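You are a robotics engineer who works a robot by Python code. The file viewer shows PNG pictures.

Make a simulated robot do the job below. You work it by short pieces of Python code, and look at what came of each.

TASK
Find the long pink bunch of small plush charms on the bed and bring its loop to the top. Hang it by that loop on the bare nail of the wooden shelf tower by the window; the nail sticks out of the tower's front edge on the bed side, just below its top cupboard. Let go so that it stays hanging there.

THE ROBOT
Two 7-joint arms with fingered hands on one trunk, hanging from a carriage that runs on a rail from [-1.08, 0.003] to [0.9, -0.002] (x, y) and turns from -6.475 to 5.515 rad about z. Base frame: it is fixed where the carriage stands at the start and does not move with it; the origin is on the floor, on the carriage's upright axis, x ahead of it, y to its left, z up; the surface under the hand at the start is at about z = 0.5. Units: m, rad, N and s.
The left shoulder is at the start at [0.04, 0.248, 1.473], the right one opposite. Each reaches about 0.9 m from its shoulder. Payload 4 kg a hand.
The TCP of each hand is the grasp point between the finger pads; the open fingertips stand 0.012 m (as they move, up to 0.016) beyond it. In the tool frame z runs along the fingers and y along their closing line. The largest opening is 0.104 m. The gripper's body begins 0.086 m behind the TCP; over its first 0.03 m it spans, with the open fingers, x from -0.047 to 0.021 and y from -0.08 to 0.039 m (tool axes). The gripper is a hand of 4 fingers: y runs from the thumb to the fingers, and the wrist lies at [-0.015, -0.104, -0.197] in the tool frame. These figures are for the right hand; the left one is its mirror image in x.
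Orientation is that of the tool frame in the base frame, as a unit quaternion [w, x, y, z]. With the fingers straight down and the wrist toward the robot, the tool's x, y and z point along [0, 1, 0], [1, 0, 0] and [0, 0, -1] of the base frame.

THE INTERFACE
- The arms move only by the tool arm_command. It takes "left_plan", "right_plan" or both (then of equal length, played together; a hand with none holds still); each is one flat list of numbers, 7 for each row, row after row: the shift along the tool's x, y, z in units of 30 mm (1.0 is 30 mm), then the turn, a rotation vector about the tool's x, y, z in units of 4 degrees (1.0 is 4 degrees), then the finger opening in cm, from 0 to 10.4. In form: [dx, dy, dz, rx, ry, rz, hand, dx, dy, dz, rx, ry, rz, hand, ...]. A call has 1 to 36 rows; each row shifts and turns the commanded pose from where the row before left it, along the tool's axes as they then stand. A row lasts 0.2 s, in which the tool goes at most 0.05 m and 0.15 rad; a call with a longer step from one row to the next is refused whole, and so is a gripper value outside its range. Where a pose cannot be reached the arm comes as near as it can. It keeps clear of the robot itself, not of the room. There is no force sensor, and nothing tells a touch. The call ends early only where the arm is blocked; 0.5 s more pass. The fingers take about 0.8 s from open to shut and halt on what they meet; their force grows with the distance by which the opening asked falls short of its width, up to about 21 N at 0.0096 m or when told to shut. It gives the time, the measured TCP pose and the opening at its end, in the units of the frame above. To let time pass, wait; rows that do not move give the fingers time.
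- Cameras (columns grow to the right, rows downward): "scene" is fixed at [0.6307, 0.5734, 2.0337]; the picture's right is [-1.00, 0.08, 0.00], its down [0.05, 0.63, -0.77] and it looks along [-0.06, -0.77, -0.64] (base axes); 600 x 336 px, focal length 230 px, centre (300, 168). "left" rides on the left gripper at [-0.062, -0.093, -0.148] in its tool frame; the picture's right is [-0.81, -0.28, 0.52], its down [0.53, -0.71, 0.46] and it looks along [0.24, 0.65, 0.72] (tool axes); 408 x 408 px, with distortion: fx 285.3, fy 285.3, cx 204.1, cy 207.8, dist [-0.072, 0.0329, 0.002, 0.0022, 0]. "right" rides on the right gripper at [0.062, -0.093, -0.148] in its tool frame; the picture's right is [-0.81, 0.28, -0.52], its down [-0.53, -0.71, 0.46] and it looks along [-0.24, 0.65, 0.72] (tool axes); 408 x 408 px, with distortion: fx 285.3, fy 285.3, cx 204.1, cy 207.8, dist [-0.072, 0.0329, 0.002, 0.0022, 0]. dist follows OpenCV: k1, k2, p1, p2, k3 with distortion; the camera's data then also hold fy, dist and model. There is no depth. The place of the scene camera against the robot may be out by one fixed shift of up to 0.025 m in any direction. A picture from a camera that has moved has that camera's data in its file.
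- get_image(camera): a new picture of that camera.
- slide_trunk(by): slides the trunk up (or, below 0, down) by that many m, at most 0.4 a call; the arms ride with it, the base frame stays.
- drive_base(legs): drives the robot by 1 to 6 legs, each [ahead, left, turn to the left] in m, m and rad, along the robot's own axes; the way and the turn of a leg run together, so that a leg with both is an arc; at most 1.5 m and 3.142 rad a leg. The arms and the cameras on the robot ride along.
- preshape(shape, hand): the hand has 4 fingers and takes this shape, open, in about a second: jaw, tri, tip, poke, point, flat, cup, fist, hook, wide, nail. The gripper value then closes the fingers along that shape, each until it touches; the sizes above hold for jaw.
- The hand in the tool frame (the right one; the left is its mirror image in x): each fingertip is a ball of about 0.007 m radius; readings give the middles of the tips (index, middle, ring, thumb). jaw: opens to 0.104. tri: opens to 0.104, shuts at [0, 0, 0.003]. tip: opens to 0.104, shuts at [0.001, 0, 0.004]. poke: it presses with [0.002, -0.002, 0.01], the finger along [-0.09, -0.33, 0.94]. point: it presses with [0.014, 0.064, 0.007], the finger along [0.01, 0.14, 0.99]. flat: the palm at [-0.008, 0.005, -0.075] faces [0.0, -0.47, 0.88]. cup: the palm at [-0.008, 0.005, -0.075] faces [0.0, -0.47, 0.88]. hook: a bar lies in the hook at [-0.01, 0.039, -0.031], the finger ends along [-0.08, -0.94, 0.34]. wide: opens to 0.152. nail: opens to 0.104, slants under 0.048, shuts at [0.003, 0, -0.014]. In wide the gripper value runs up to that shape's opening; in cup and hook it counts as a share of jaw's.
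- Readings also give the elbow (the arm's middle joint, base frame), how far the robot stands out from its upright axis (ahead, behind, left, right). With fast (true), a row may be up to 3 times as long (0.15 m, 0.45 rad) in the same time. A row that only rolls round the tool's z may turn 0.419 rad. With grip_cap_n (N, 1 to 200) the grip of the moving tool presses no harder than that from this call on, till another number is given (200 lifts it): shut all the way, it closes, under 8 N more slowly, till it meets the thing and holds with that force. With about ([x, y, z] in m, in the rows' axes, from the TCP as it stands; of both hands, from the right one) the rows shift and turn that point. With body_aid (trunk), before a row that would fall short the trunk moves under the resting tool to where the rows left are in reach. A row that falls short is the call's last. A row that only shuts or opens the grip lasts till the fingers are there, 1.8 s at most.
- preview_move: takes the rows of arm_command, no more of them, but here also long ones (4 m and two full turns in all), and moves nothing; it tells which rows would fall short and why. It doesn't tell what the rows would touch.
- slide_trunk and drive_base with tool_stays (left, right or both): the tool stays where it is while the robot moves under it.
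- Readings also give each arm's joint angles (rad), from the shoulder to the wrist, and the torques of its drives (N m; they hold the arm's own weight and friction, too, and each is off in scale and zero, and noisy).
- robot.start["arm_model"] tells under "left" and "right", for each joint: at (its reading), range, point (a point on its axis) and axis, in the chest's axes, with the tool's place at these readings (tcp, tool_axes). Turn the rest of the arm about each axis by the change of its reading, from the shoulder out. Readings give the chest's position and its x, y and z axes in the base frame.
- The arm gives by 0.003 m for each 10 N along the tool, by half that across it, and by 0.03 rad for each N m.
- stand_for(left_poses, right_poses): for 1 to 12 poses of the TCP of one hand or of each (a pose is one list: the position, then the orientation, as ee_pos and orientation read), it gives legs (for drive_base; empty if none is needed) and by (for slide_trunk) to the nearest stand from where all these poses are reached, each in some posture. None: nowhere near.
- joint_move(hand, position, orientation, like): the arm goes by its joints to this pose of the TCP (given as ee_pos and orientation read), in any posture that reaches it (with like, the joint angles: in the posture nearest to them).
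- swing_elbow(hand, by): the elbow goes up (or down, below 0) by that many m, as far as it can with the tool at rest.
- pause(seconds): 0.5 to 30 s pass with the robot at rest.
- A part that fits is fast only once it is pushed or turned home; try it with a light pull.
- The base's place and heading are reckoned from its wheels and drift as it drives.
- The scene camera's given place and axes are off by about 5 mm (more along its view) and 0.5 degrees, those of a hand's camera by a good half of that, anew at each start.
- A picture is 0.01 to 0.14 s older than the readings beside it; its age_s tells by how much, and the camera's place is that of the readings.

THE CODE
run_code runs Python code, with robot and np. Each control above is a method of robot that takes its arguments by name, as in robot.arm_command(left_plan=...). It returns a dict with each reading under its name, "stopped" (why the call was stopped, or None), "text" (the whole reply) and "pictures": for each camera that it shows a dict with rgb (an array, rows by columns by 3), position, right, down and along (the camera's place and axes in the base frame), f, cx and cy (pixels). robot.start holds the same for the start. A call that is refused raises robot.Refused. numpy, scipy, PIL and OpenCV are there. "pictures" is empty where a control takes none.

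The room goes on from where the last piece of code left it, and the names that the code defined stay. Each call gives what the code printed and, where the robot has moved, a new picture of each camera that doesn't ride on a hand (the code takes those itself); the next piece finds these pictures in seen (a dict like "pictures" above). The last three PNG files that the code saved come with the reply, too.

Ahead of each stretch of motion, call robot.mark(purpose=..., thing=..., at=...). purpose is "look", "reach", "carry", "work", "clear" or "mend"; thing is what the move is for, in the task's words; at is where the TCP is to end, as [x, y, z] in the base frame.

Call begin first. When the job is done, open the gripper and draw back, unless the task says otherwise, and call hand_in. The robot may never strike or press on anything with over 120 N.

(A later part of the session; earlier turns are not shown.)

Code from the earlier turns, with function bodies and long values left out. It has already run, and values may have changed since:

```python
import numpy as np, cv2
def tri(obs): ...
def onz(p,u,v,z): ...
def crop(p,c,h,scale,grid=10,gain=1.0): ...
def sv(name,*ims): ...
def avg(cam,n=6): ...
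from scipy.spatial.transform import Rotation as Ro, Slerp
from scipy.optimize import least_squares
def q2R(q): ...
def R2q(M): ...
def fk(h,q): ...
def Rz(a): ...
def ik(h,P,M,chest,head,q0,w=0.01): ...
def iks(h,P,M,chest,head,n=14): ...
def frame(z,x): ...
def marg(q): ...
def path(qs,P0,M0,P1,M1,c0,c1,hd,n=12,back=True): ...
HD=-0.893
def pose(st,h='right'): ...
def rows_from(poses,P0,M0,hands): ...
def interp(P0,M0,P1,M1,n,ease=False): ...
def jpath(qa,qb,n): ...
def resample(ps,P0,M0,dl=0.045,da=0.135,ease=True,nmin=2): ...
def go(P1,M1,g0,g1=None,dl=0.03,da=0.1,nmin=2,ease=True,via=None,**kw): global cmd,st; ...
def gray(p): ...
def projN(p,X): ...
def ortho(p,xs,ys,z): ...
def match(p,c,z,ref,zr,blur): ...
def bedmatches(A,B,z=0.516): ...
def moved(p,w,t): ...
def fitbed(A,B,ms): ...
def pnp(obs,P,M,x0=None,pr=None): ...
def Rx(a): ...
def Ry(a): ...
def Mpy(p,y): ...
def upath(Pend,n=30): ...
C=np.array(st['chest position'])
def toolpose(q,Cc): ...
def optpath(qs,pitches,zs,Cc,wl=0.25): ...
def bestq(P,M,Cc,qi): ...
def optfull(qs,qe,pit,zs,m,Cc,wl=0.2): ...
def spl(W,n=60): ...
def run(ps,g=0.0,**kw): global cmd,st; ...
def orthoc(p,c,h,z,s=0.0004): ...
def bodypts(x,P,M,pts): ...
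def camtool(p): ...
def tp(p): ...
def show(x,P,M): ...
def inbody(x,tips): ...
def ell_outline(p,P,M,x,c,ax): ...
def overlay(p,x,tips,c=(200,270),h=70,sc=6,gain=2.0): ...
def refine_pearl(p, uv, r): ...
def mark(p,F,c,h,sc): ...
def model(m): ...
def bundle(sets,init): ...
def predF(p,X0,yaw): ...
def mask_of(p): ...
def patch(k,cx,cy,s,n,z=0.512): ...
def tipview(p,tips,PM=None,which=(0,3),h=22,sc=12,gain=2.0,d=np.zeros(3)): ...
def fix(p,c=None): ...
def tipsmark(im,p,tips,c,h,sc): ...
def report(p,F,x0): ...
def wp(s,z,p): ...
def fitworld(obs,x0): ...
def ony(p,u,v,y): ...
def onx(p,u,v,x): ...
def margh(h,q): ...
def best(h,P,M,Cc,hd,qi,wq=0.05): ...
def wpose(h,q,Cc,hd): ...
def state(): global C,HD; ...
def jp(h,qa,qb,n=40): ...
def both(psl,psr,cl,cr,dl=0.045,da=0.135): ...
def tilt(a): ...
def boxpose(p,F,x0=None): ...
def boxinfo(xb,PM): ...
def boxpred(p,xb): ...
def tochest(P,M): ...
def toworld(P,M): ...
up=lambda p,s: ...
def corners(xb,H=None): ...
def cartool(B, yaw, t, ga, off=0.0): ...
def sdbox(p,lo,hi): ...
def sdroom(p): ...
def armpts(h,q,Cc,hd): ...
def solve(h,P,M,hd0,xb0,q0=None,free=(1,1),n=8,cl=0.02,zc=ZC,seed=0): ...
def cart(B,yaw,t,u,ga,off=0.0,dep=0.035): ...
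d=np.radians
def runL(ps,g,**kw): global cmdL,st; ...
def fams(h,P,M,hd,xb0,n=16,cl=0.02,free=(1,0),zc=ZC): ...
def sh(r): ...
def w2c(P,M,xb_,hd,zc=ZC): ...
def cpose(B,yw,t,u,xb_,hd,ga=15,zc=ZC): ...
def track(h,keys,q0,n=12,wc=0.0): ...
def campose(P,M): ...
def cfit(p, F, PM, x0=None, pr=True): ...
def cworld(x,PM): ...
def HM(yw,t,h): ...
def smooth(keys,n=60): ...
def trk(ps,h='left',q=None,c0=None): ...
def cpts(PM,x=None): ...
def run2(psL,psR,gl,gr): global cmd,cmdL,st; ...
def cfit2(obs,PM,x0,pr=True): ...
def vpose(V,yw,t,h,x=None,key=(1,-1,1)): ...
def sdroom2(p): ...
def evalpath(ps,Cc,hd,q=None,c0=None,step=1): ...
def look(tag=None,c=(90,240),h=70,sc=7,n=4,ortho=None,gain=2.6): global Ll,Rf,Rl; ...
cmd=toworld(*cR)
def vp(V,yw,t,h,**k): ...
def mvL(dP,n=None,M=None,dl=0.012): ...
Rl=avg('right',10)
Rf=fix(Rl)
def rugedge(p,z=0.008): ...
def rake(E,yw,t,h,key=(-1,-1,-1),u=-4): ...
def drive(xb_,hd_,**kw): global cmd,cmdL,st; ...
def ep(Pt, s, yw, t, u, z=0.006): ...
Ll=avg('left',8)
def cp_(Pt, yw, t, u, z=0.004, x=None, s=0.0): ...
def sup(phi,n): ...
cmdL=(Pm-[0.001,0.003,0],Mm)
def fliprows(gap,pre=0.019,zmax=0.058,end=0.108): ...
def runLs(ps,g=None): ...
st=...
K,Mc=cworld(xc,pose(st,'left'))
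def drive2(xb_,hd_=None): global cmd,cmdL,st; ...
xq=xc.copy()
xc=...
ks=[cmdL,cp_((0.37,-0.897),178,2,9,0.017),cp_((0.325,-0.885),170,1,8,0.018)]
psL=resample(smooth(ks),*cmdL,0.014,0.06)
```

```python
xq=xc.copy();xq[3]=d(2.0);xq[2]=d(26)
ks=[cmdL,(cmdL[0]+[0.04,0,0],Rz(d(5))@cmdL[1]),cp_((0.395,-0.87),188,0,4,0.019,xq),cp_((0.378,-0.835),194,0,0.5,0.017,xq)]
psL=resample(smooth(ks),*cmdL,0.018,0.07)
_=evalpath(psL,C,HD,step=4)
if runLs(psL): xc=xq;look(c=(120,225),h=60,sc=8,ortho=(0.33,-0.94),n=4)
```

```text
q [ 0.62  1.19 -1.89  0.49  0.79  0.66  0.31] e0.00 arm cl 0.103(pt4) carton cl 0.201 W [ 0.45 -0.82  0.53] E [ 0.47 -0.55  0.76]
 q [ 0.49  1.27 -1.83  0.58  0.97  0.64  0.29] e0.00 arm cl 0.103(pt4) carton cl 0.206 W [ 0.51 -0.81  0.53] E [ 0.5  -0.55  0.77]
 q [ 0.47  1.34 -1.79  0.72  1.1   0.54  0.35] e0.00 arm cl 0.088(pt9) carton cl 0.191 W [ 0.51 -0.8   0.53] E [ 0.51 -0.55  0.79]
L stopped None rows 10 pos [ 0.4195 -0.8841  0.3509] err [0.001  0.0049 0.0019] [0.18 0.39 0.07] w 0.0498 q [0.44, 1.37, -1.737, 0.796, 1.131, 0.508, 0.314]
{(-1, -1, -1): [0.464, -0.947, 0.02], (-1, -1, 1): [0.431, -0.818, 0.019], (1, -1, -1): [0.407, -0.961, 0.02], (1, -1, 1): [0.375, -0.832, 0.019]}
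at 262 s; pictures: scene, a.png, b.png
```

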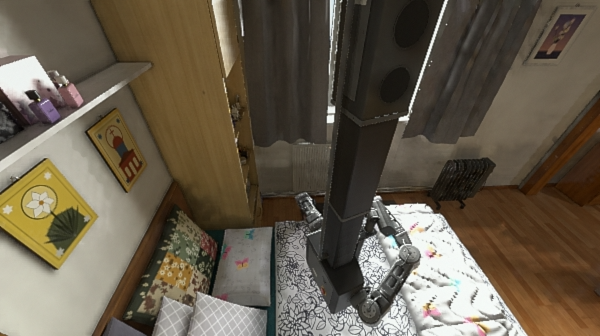

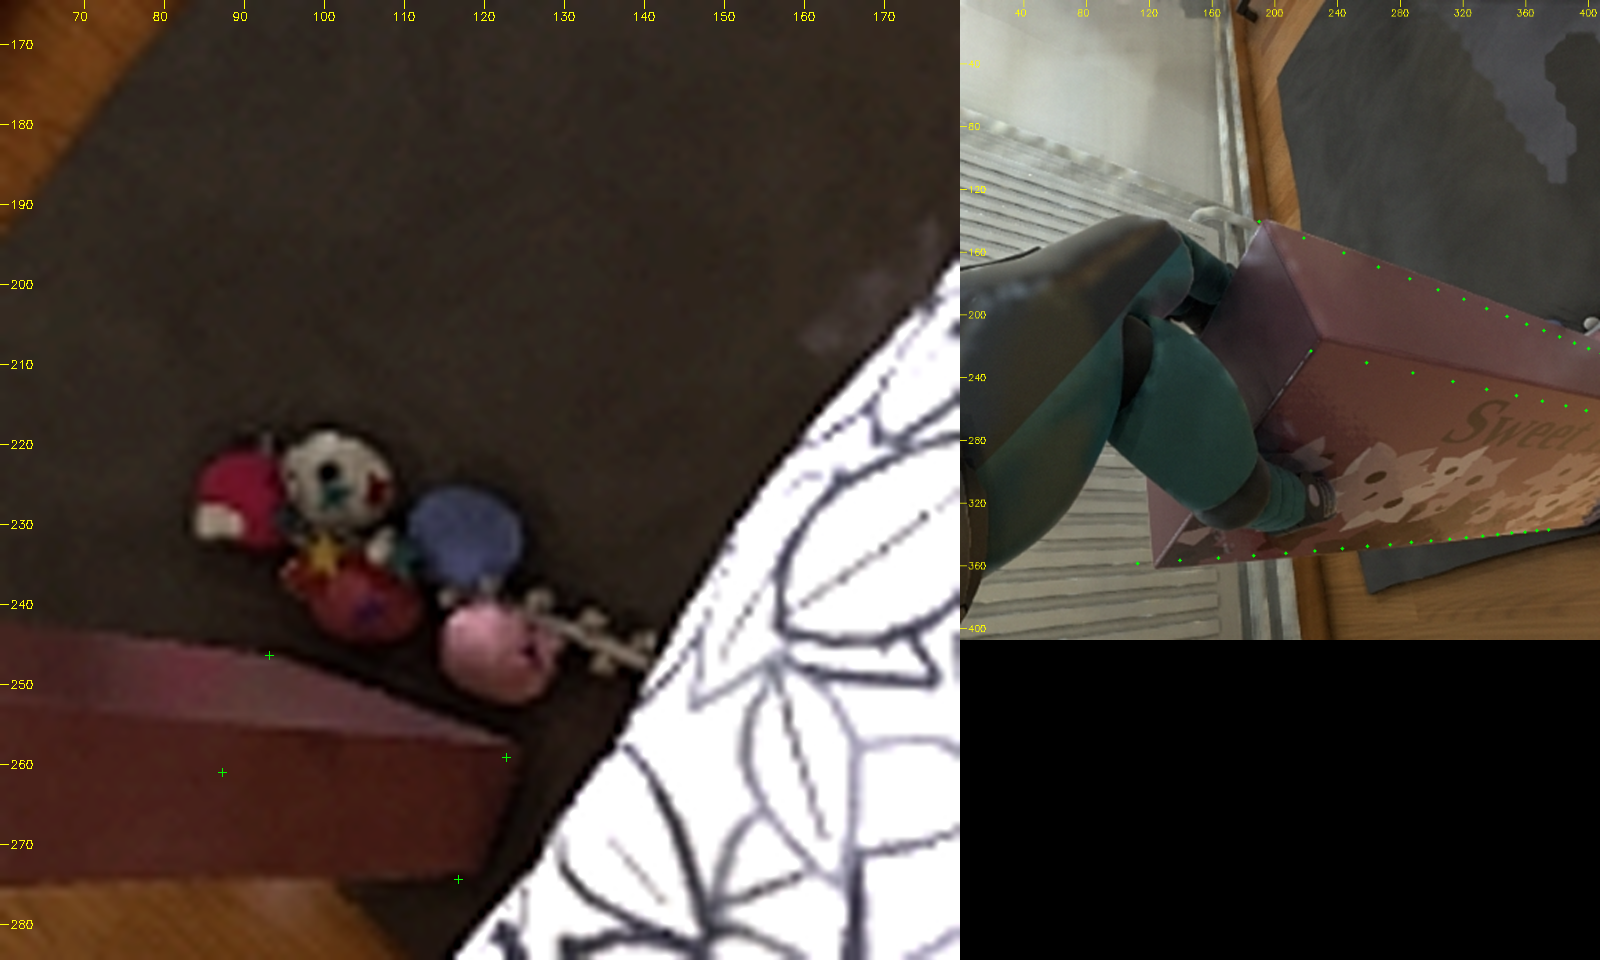

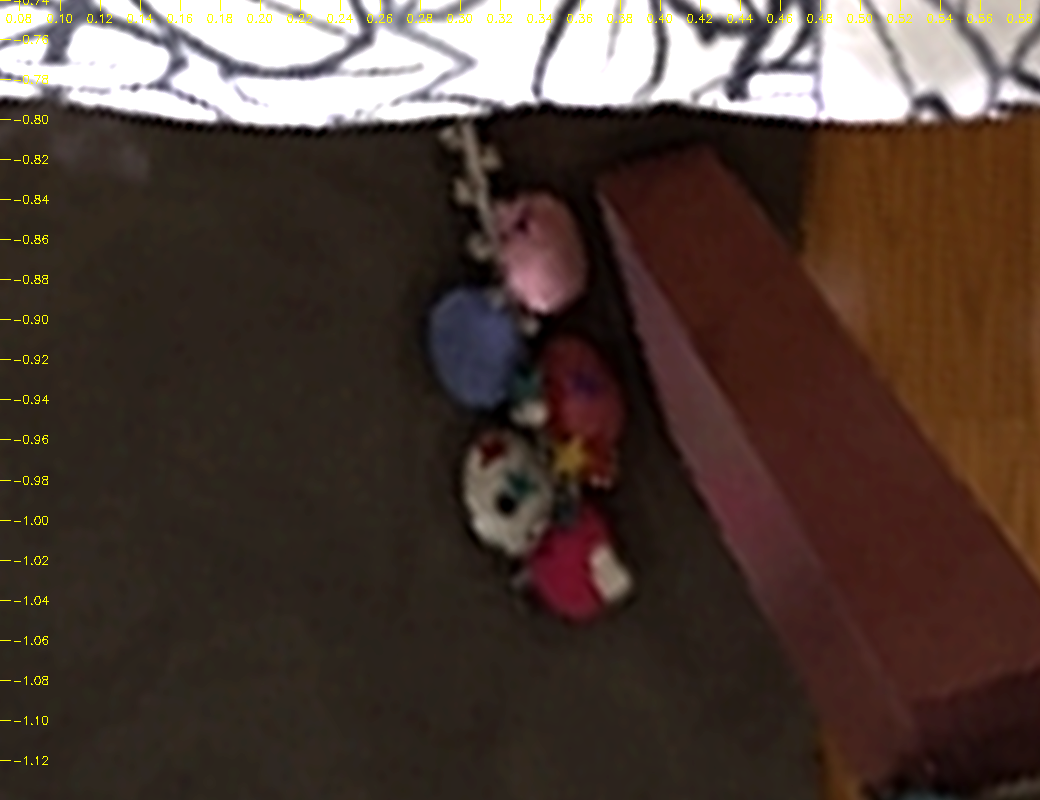

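```python
xc=cfit2([(Ll,{(1,1,1):(195,139.5),(-1,1,1):(230,214),(-1,1,-1):(124.5,362.5),(-1,-1,-1):(396,336)},0.6),(Rf,{(1,-1,1):(124.5,257.3),(-1,-1,1):(119,273.7),(1,-1,-1):(93,246.5)},1)],pose(st,'left'),xc)
K,Mc=cworld(xc,pose(st,'left'));print({k:v.round(3).tolist() for k,v in K.items() if k[1]==-1},Mc[:,2])
nv=np.array([np.cos(d(186)),np.sin(d(186)),0]);P3=cmdL[0].copy();M3=cmdL[1]
psL=[(P3+nv*f_+[0,0,z_],Rz(d(-a))@M3) for f_,z_,a in[(0.01,-0.002,0.5),(0.022,-0.002,1),(0.034,-0.001,2),(0.046,0.001,3),(0.056,0.002,4),(0.063,0.003,5)]]
if runLs(psL): look(c=(120,220),h=60,sc=8,ortho=(0.33,-0.94),n=4)
```

```text
depth 0.0328 off -0.0034 ga 26.5 rx 1.9 rz -4.0 y -0.0007 res [-0.6  1.1  0.9 -0.5 -1.  -0.3 -0.3 -0.2 -0.2  0.6  0.2 -0.3  1.2  0.8]
{(-1, -1, -1): [0.465, -0.941, 0.014], (-1, -1, 1): [0.425, -0.814, 0.014], (1, -1, -1): [0.409, -0.959, 0.014], (1, -1, 1): [0.369, -0.832, 0.015]} [-0.0089  0.0029 -1.    ]
L stopped None rows 6 pos [ 0.3588 -0.8908  0.3525] err [0.003  0.0048 0.0005] [ 0.37 -0.49  0.26] w 0.0488 q [0.634, 1.279, -1.859, 0.695, 0.913, 0.482, 0.473]
{(-1, -1, -1): [0.404, -0.951, 0.016], (-1, -1, 1): [0.375, -0.821, 0.016], (1, -1, -1): [0.347, -0.964, 0.015], (1, -1, 1): [0.318, -0.834, 0.016]}
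at 263 s; pictures: scene, a.png, b.png
```

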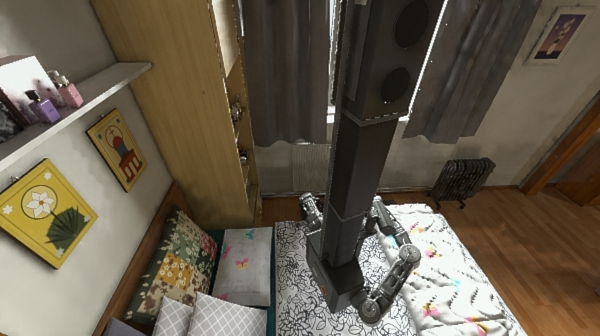

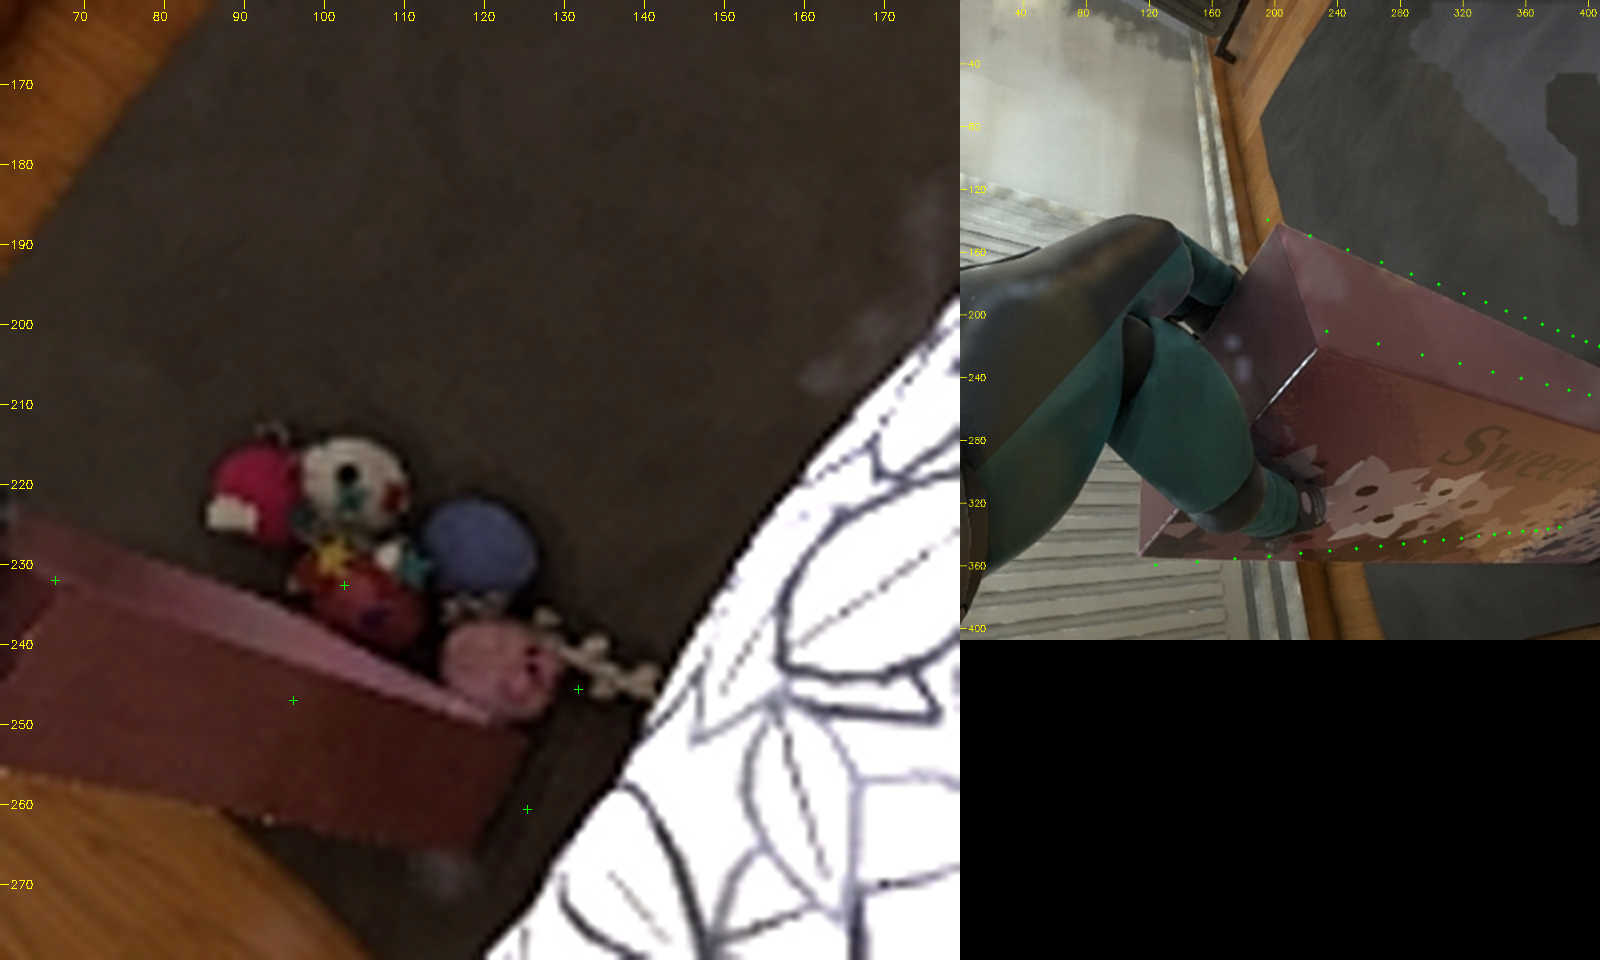

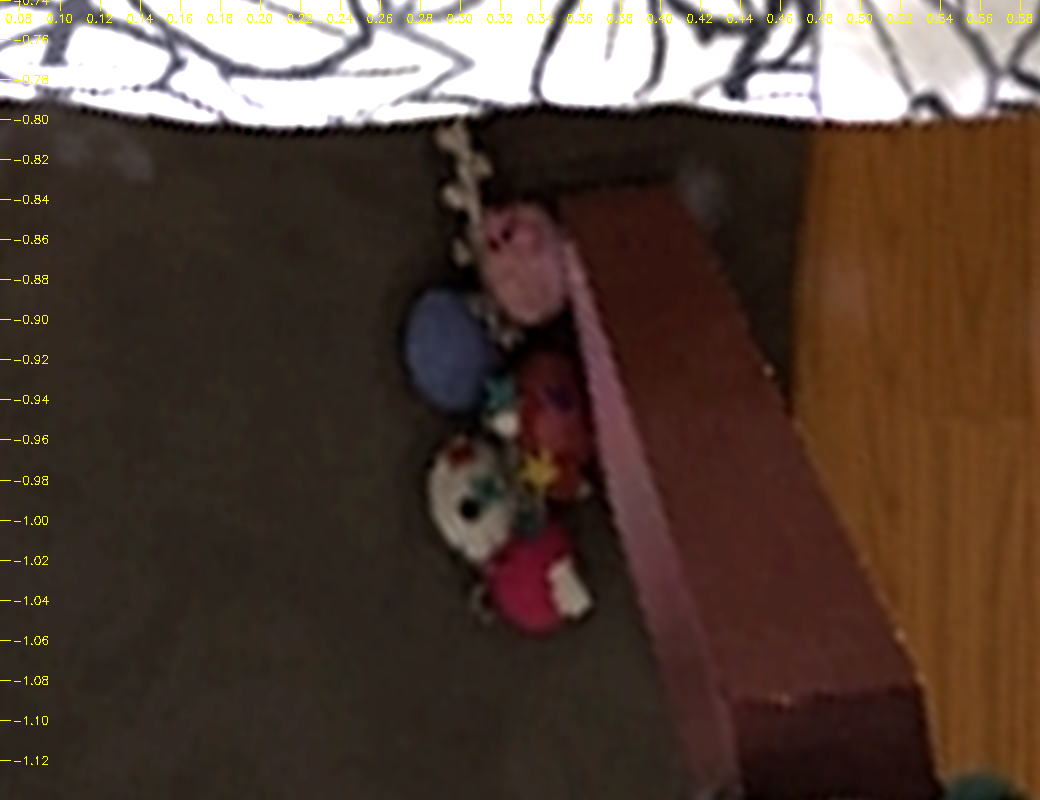

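```python
xl=cfit2([(Ll,{(1,1,1):(204.5,142),(-1,1,1):(227.5,221.5),(-1,1,-1):(115,353.5)},0.6),(Rf,{(1,-1,1):(125,250.8),(-1,-1,1):(118.5,265.7),(1,-1,-1):(96,237.5)},1)],pose(st,'left'),xc)
K,Mc=cworld(xl,pose(st,'left'));print({k:v.round(3).tolist() for k,v in K.items() if k[1]==-1},Mc[:,2],np.degrees(np.arctan2(Mc[1,1],Mc[0,1]))%360)
bias=np.array([0.002,0.004,0.0]);xm=xl.copy();xm[3]-=d(1.5)
ks=[cmdL,cp_((0.362,-0.94),184,14,1,0.018,xm,0.10),cp_((0.30,-0.935),174,19,1,0.018,xm,0.10),cp_((0.22,-0.915),168,19,1,0.018,xm,0.10)]
psL=resample(smooth(ks),*cmdL,0.02,0.06)
_=evalpath(psL,C,HD,step=2)
```

```text
depth 0.0336 off -0.0062 ga 24.5 rx 6.2 rz -0.4 y 0.0004 res [-1.1  1.2  1.1 -0.7 -0.7 -0.3  0.5  1.  -0.7  0.6  0.9 -1.1]
{(-1, -1, -1): [0.429, -0.964, 0.023], (-1, -1, 1): [0.407, -0.832, 0.019], (1, -1, -1): [0.371, -0.973, 0.018], (1, -1, 1): [0.35, -0.841, 0.014]} [ 0.0869 -0.0168 -0.9961] 189.28088310708856
 q [ 0.65  1.24 -1.89  0.63  0.86  0.5   0.54] e0.00 arm cl 0.098(pt9) carton cl 0.193 W [ 0.45 -0.81  0.53] E [ 0.48 -0.55  0.77]
 q [ 0.79  1.17 -2.05  0.55  0.65  0.48  0.75] e0.00 arm cl 0.107(pt9) carton cl 0.192 W [ 0.41 -0.82  0.54] E [ 0.45 -0.55  0.77]
 q [ 0.87  1.06 -2.18  0.4   0.43  0.51  0.99] e0.00 arm cl 0.113(pt4) carton cl 0.191 W [ 0.36 -0.83  0.55] E [ 0.42 -0.54  0.76]
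 q [ 0.84  0.93 -2.17  0.22  0.3   0.59  1.09] e0.11 arm cl 0.100(pt4) carton cl 0.193 W [ 0.32 -0.83  0.55] E [ 0.39 -0.53  0.73]
 q [ 0.88  0.87 -2.17  0.19  0.17  0.6   1.13] e0.44 arm cl 0.095(pt4) carton cl 0.185 W [ 0.28 -0.82  0.55] E [ 0.37 -0.52  0.73]
 q [ 0.91  0.83 -2.17  0.19  0.1   0.6   1.15] e0.57 arm cl 0.090(pt4) carton cl 0.171 W [ 0.25 -0.81  0.55] E [ 0.35 -0.52  0.73]
 q [ 0.94  0.79 -2.17  0.19  0.05  0.59  1.16] e0.63 arm cl 0.086(pt9) carton cl 0.157 W [ 0.22 -0.8   0.55] E [ 0.34 -0.51  0.73]
at 263 s; pictures: none, as the robot has not moved
```

```python
import inspect
look(ortho=(0.30,-0.93))
p=robot.get_image(camera='scene')['pictures']['scene']
sv('c.png',cv2.resize(p['rgb'],None,fx=2,fy=2,interpolation=cv2.INTER_CUBIC))
```

```text
{(-1, -1, -1): [0.404, -0.951, 0.016], (-1, -1, 1): [0.375, -0.821, 0.016], (1, -1, -1): [0.347, -0.964, 0.015], (1, -1, 1): [0.318, -0.834, 0.016]}
at 263 s; pictures: a.png, b.png, c.png
```

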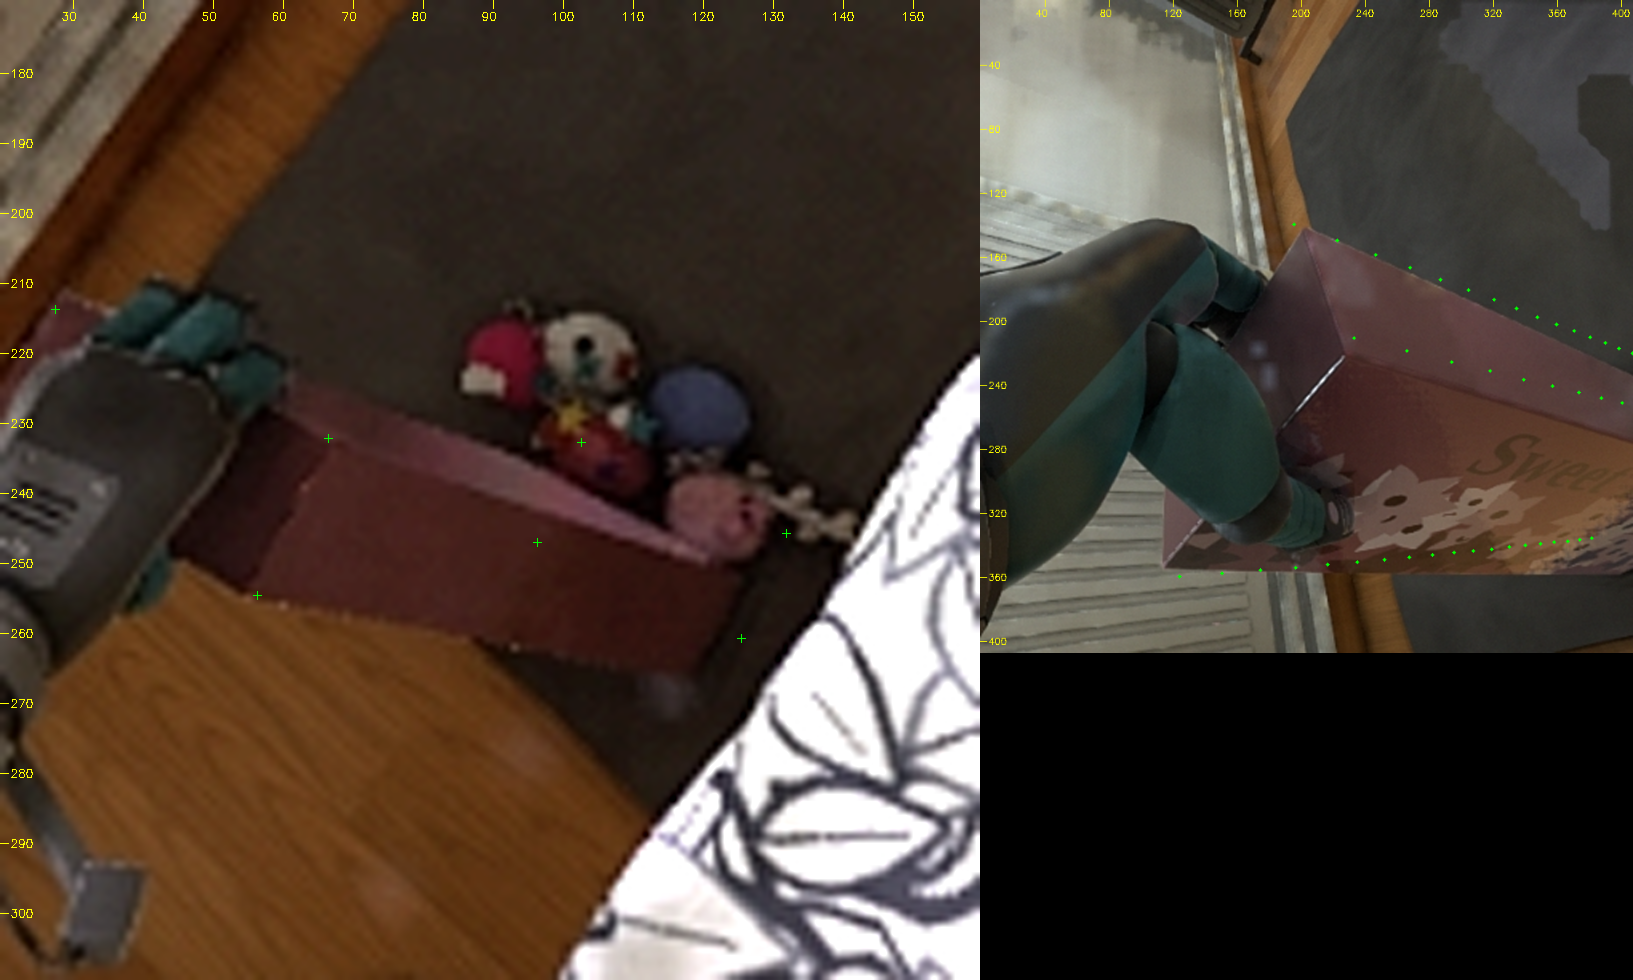

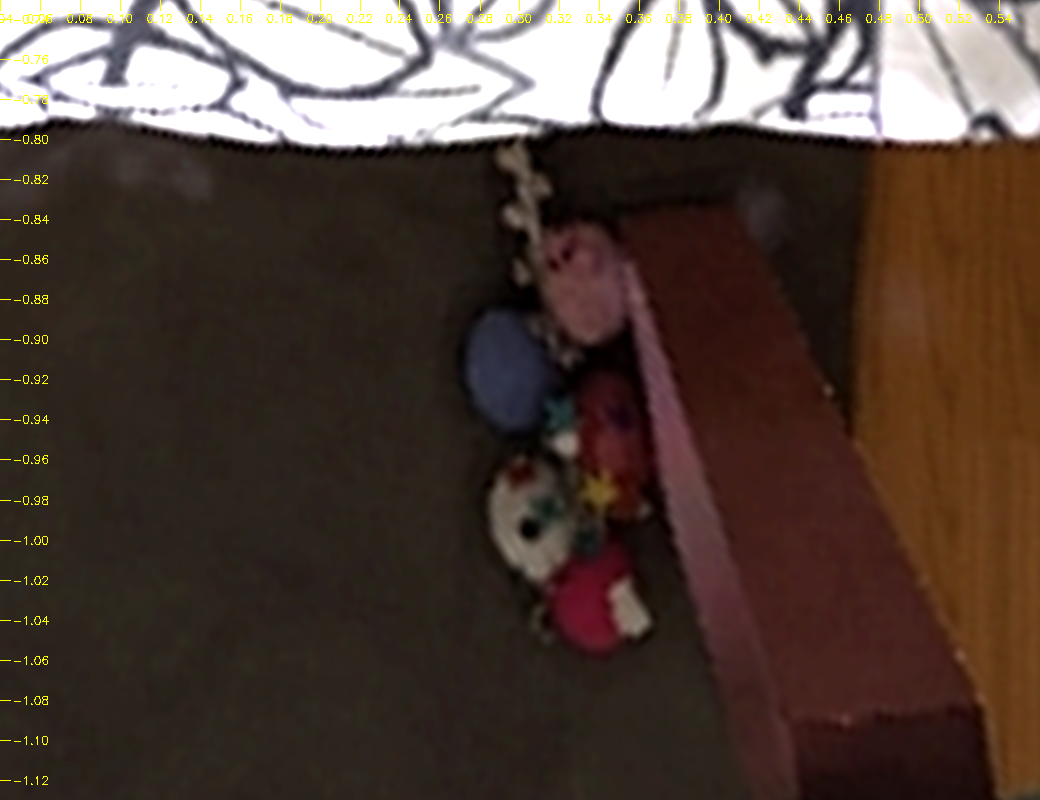

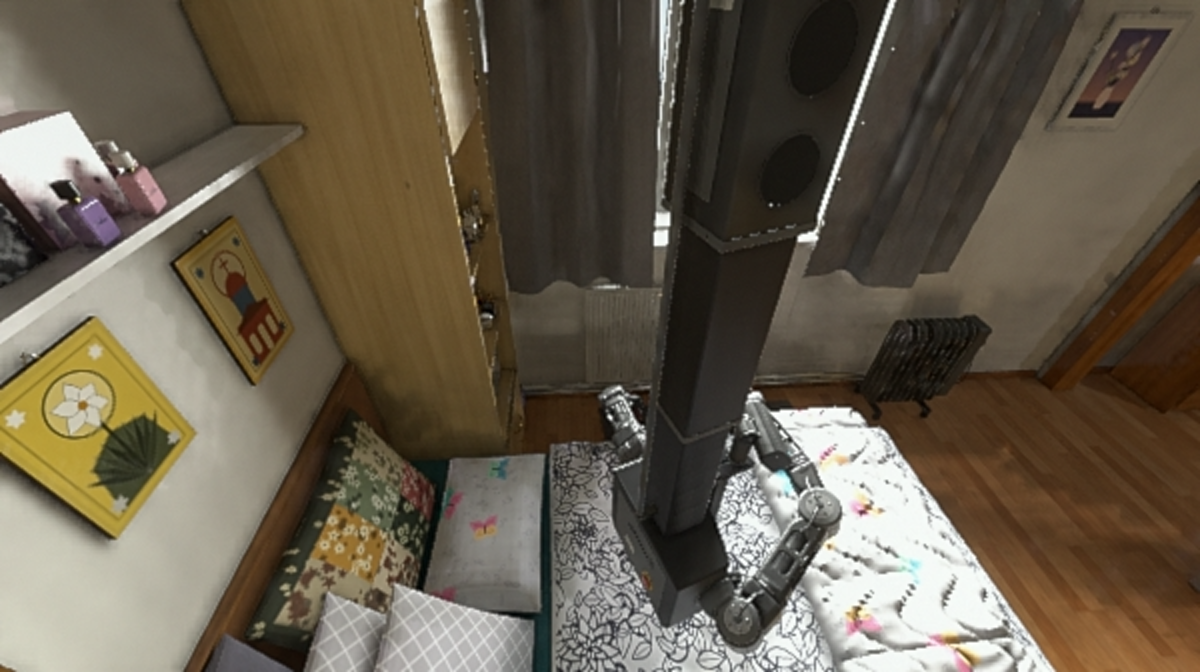

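```python
q0=np.array(st['left_joint angles'])
def chk(PM,xb,hd=None,q=None,h='left'):
    hd=HD if hd is None else hd;Cc=np.array([xb+C[0]-st['robot x, y, heading'][0],C[1],C[2]])
    qq,e=best(h,PM[0],PM[1],Cc,hd,q0 if q is None else q,wq=0.03);_,_,A,r=armpts(h,qq,Cc,hd);c=sdroom2(A)-r
    return 'e%.2f cl%.3f(%d) mg%.2f q%s W%s'%(e,c.min(),c.argmin(),margh(h,qq),qq.round(2).tolist(),A[7].round(2).tolist())
for key in [((0.362,-0.945),184,14,1),((0.33,-0.945),174,19,1),((0.25,-0.93),165,19,1),((0.15,-0.90),160,19,0)]:
    PM=cp_(*key,0.018,xm,0.112);print(key,PM[0].round(3))
    for dx in(0.05,0,-0.05,-0.1,-0.15,-0.2):
        print('   xb %.2f'%(key[0][0]+dx),chk(PM,key[0][0]+dx))
```

```text
((0.362, -0.945), 184, 14, 1) [ 0.303 -0.895  0.352]
   xb 0.41 e0.00 cl0.106(9) mg0.45 q[0.9, 1.12, -2.12, 0.53, 0.35, 0.43, 0.99] W[0.37, -0.82, 0.55]
   xb 0.36 e0.00 cl0.106(9) mg0.45 q[0.85, 1.21, -2.12, 0.6, 0.51, 0.46, 0.83] W[0.37, -0.82, 0.55]
   xb 0.31 e0.00 cl0.106(9) mg0.49 q[0.75, 1.26, -2.08, 0.61, 0.63, 0.51, 0.71] W[0.37, -0.82, 0.55]
   xb 0.26 e0.00 cl0.106(9) mg0.53 q[0.6, 1.28, -2.02, 0.57, 0.73, 0.6, 0.63] W[0.37, -0.82, 0.55]
   xb 0.21 e0.01 cl0.106(9) mg0.41 q[0.41, 1.25, -1.97, 0.44, 0.85, 0.72, 0.6] W[0.37, -0.82, 0.55]
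   xb 0.16 e0.41 cl0.097(4) mg0.19 q[0.18, 1.17, -1.92, 0.22, 0.97, 0.86, 0.64] W[0.37, -0.82, 0.55]
((0.33, -0.945), 174, 19, 1) [ 0.253 -0.883  0.346]
   xb 0.38 e0.00 cl0.107(9) mg0.44 q[0.91, 1.07, -2.12, 0.48, 0.18, 0.5, 1.0] W[0.32, -0.82, 0.55]
   xb 0.33 e0.00 cl0.107(9) mg0.45 q[0.88, 1.17, -2.12, 0.58, 0.3, 0.5, 0.84] W[0.32, -0.82, 0.55]
   xb 0.28 e0.00 cl0.107(9) mg0.45 q[0.82, 1.24, -2.12, 0.62, 0.44, 0.53, 0.7] W[0.32, -0.82, 0.55]
   xb 0.23 e0.00 cl0.107(9) mg0.48 q[0.7, 1.28, -2.08, 0.6, 0.57, 0.6, 0.59] W[0.32, -0.82, 0.55]
   xb 0.18 e0.00 cl0.107(9) mg0.49 q[0.53, 1.28, -2.03, 0.53, 0.7, 0.7, 0.52] W[0.32, -0.82, 0.55]
   xb 0.13 e0.06 cl0.105(4) mg0.30 q[0.3, 1.21, -1.95, 0.34, 0.82, 0.84, 0.51] W[0.32, -0.82, 0.55]
((0.25, -0.93), 165, 19, 1) [ 0.184 -0.857  0.346]
   xb 0.30 e0.00 cl0.094(9) mg0.45 q[0.96, 1.2, -2.12, 0.71, 0.21, 0.48, 0.76] W[0.26, -0.8, 0.55]
   xb 0.25 e0.00 cl0.094(9) mg0.45 q[0.91, 1.28, -2.12, 0.76, 0.34, 0.5, 0.61] W[0.26, -0.8, 0.55]
   xb 0.20 e0.00 cl0.094(9) mg0.51 q[0.8, 1.33, -2.06, 0.77, 0.44, 0.56, 0.49] W[0.26, -0.8, 0.55]
   xb 0.15 e0.00 cl0.094(9) mg0.56 q[0.65, 1.36, -2.01, 0.74, 0.57, 0.64, 0.39] W[0.26, -0.8, 0.55]
   xb 0.10 e0.00 cl0.094(9) mg0.57 q[0.5, 1.36, -2.0, 0.67, 0.72, 0.75, 0.3] W[0.26, -0.8, 0.55]
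   xb 0.05 e0.00 cl0.094(9) mg0.48 q[0.31, 1.3, -1.98, 0.52, 0.87, 0.88, 0.27] W[0.26, -0.8, 0.55]
((0.15, -0.9), 160, 19, 0) [ 0.089 -0.827  0.345]
   xb 0.20 e0.00 cl0.074(9) mg0.45 q[1.01, 1.29, -2.12, 0.89, 0.16, 0.44, 0.69] W[0.16, -0.78, 0.55]
   xb 0.15 e0.00 cl0.074(9) mg0.49 q[0.92, 1.36, -2.08, 0.93, 0.28, 0.47, 0.54] W[0.16, -0.78, 0.55]
   xb 0.10 e0.00 cl0.074(9) mg0.58 q[0.77, 1.42, -1.98, 0.93, 0.38, 0.53, 0.41] W[0.16, -0.78, 0.55]
   xb 0.05 e0.00 cl0.074(9) mg0.61 q[0.64, 1.44, -1.96, 0.9, 0.54, 0.61, 0.28] W[0.16, -0.78, 0.55]
   xb 0.00 e0.00 cl0.074(9) mg0.59 q[0.51, 1.44, -1.98, 0.84, 0.7, 0.72, 0.18] W[0.16, -0.78, 0.55]
   xb -0.05 e0.00 cl0.074(9) mg0.56 q[0.36, 1.4, -2.0, 0.72, 0.87, 0.86, 0.12] W[0.16, -0.78, 0.55]
at 263 s; pictures: none, as the robot has not moved
```

```python
_,_,A,r=armpts('right',np.array(st['right_joint angles']),C,HD);print('right low',(A[:,2]-r).min().round(3),pose(st)[0].round(3),Rl['position'].round(3))
print(chk(cmdL,0.29))
robot.mark(purpose='mend',thing='bunch of plush charms (push it along the rug with the carton)',at=[0.20,-0.865,0.346])
drive2(0.29)
ks=[cmdL,cp_((0.362,-0.945),184,14,1,0.018,xm,0.106),cp_((0.33,-0.942),174,19,0,0.018,xm,0.108),cp_((0.27,-0.93),167,19,0,0.018,xm,0.108)]
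ps=resample(smooth(ks),*cmdL,dl=0.014,da=0.05)
print(len(ps));o=evalpath(ps,C,HD,step=3)
print(robot.preview_move(left_plan=rows_from(ps,*cmdL,4.0))['text'][:200])
```

```text
right low 0.782 [ 0.142 -0.442  0.809] [ 0.126 -0.411  0.991]
e0.00 cl0.095(4) mg0.43 q[0.32, 1.24, -1.84, 0.47, 1.09, 0.76, 0.49] W[0.45, -0.81, 0.53]
drive None [0.2891, 0.0018, -2.803] tool moved [-0.0006 -0.0012 -0.0002] [0.354, 1.279, -1.873, 0.545, 1.122, 0.742, 0.449] 266.7
15
 q [ 0.36  1.23 -1.89  0.46  1.09  0.75  0.5 ] e0.00 arm cl 0.096(pt4) carton cl 0.194 W [ 0.45 -0.81  0.53] E [ 0.4  -0.54  0.76]
 q [ 0.56  1.24 -2.    0.5   0.85  0.64  0.61] e0.00 arm cl 0.108(pt9) carton cl 0.191 W [ 0.4  -0.82  0.54] E [ 0.38 -0.55  0.77]
 q [ 0.73  1.2  -2.13  0.49  0.62  0.6   0.74] e0.00 arm cl 0.115(pt9) carton cl 0.191 W [ 0.35 -0.83  0.55] E [ 0.36 -0.55  0.77]
 q [ 0.81  1.16 -2.17  0.48  0.45  0.6   0.78] e0.00 arm cl 0.115(pt9) carton cl 0.188 W [ 0.31 -0.83  0.55] E [ 0.34 -0.55  0.77]
 q [ 0.9   1.17 -2.17  0.58  0.35  0.56  0.76] e0.00 arm cl 0.108(pt9) carton cl 0.173 W [ 0.28 -0.82  0.55] E [ 0.33 -0.56  0.78]
every row is in reach
left fingertips at the last pose, as now bent (base frame): [[0.174, -0.854, 0.33], [0.169, -0.868, 0.337], [0.162, -0.88, 0.347], [0.237, -0.873, 0.351]]
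at 267 s; pictures: scene
```

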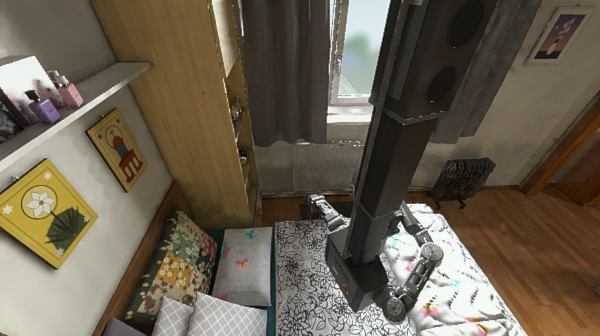

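```python
ks=[cmdL,cp_((0.362,-0.945),184,14,1,0.018,xm,0.106),cp_((0.335,-0.942),175,19,0,0.018,xm,0.108),cp_((0.305,-0.937),170,19,0,0.018,xm,0.108)]
ps=resample(smooth(ks),*cmdL,dl=0.014,da=0.05)
runLs(ps)
look(c=(95,270),h=70,ortho=(0.28,-0.93))
```

```text
L stopped None rows 12 pos [ 0.2352 -0.8758  0.3449] err [0.0048 0.0038 0.    ] [-0.12 -1.1   0.22] w 0.0502 q [0.887, 1.211, -2.147, 0.623, 0.323, 0.539, 0.77]
{(-1, -1, -1): [0.356, -0.953, 0.031], (-1, -1, 1): [0.369, -0.821, 0.033], (1, -1, -1): [0.3, -0.947, 0.014], (1, -1, 1): [0.314, -0.815, 0.016]}
at 270 s; pictures: scene, a.png, b.png
```

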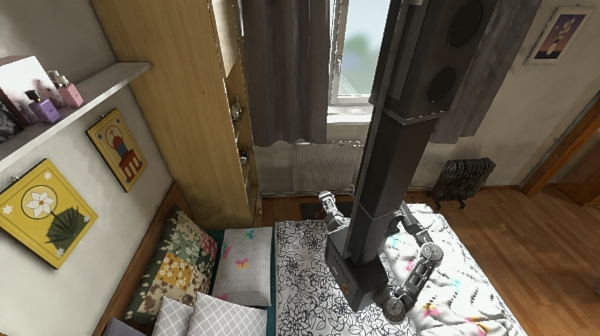

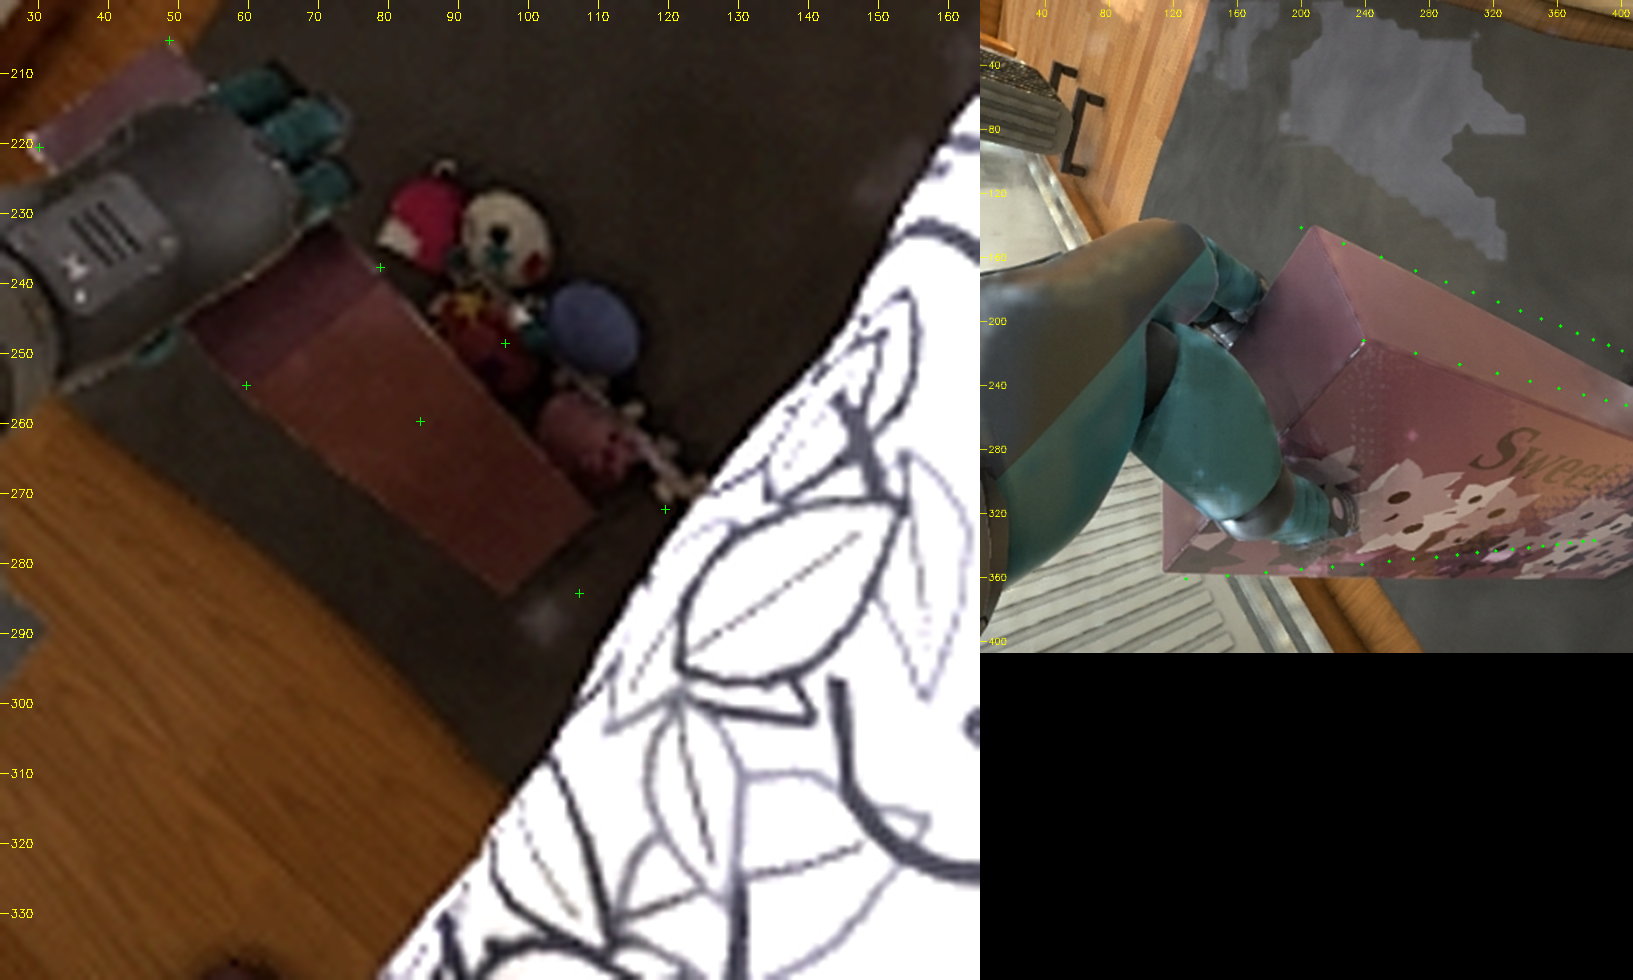

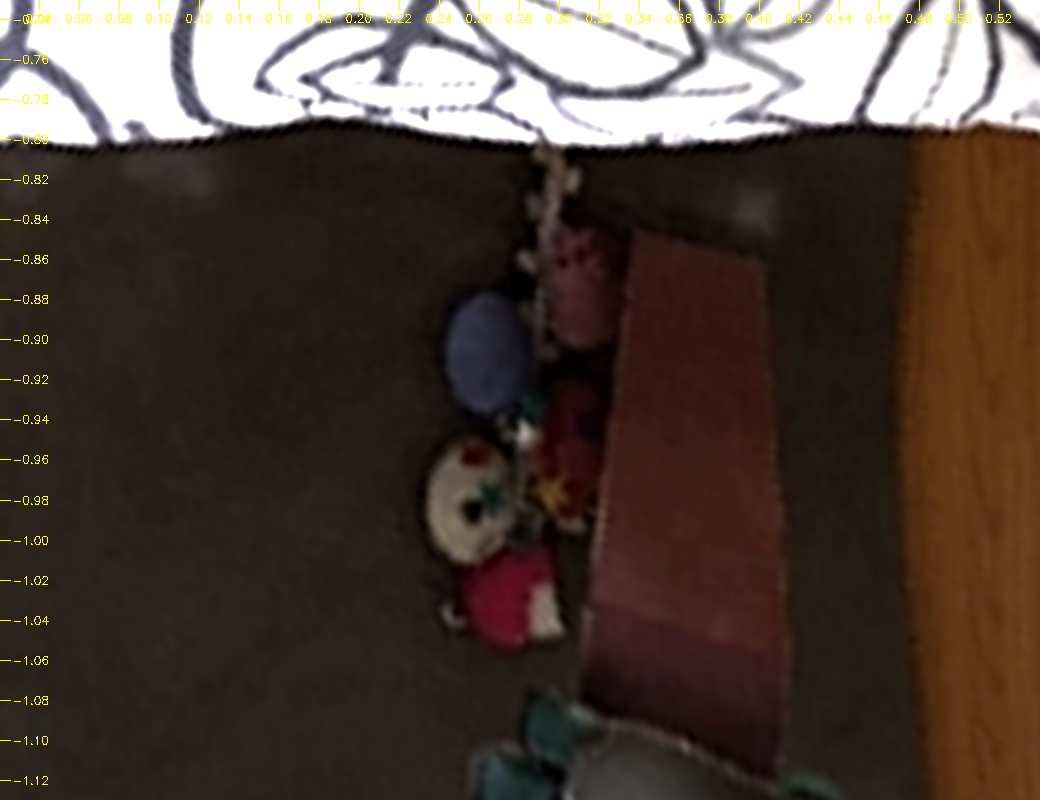

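```python
def L_(x,y): return ((x-980)/1.6-0.5,y/1.6-0.5)
def R_(x,y,c,h=70,sc=7): return (c[0]-h+x/sc-0.5,c[1]-h+y/sc-0.5)
c_=(95,270)
xn=cfit2([(Ll,{(1,1,1):L_(1313,226),(-1,1,1):L_(1364,342),(-1,1,-1):L_(1163,570)},1),(Rf,{(1,-1,1):R_(596,517,c_),(-1,-1,1):R_(506,594,c_)},1)],pose(st,'left'),xc)
K,Mc=cworld(xn,pose(st,'left'));print({k:v.round(3).tolist() for k,v in K.items() if k[1]==-1})
def cang(Mc):
    y=Mc[:,1];z=Mc[:,2];yw=np.degrees(np.arctan2(y[1],y[0]))%360
    for _ in range(1):
        s=least_squares(lambda a:Ro.from_matrix(HM(*a).T@Mc).as_rotvec(),[yw,0,0])
    return s.x.round(1)
print(cang(Mc))
```

```text
depth 0.0358 off -0.0043 ga 22.8 rx 6.0 rz -1.8 y 0.0007 res [ 0.2  0.4  0.  -0.1 -0.4 -0.1  0.5  0.   0.3  0.4]
{(-1, -1, -1): [0.37, -0.98, 0.048], (-1, -1, 1): [0.39, -0.848, 0.043], (1, -1, -1): [0.316, -0.972, 0.027], (1, -1, 1): [0.337, -0.84, 0.022]}
[171.9  21.3   2.2]
at 270 s; pictures: none, as the robot has not moved
```

```python
xm=xn.copy();xm[0]=0.035
robot.mark(purpose='mend',thing='bunch of plush charms (push it along the rug with the carton)',at=[0.08,-0.865,0.341])
ks=[cmdL,(cmdL[0]+[-0.015,0.004,-0.003],cmdL[1]),(cmdL[0]+[-0.035,0.010,-0.004],cmdL[1])]
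runLs(resample(smooth(ks),*cmdL,dl=0.014,da=0.05))
t0=st['time'];drive(0.17,HD);print(st['time']-t0)
look(c=(100,270),h=70,ortho=(0.14,-0.93))
```

```text
L stopped None rows 5 pos [ 0.2008 -0.8662  0.3409] err [0.0054 0.0034 0.    ] [-0.17 -1.57  0.32] w 0.0511 q [0.965, 1.185, -2.189, 0.67, 0.248, 0.468, 0.848]
drive None [0.1707, -0.0027, -2.807] [0.1733 0.     0.8858] [ 0.0051  0.0049 -0.0012] 273.0
1.8000000000000114
{(-1, -1, -1): [0.203, -0.94, 0.027], (-1, -1, 1): [0.216, -0.808, 0.029], (1, -1, -1): [0.148, -0.934, 0.009], (1, -1, 1): [0.161, -0.802, 0.012]}
at 273 s; pictures: scene, a.png, b.png
```

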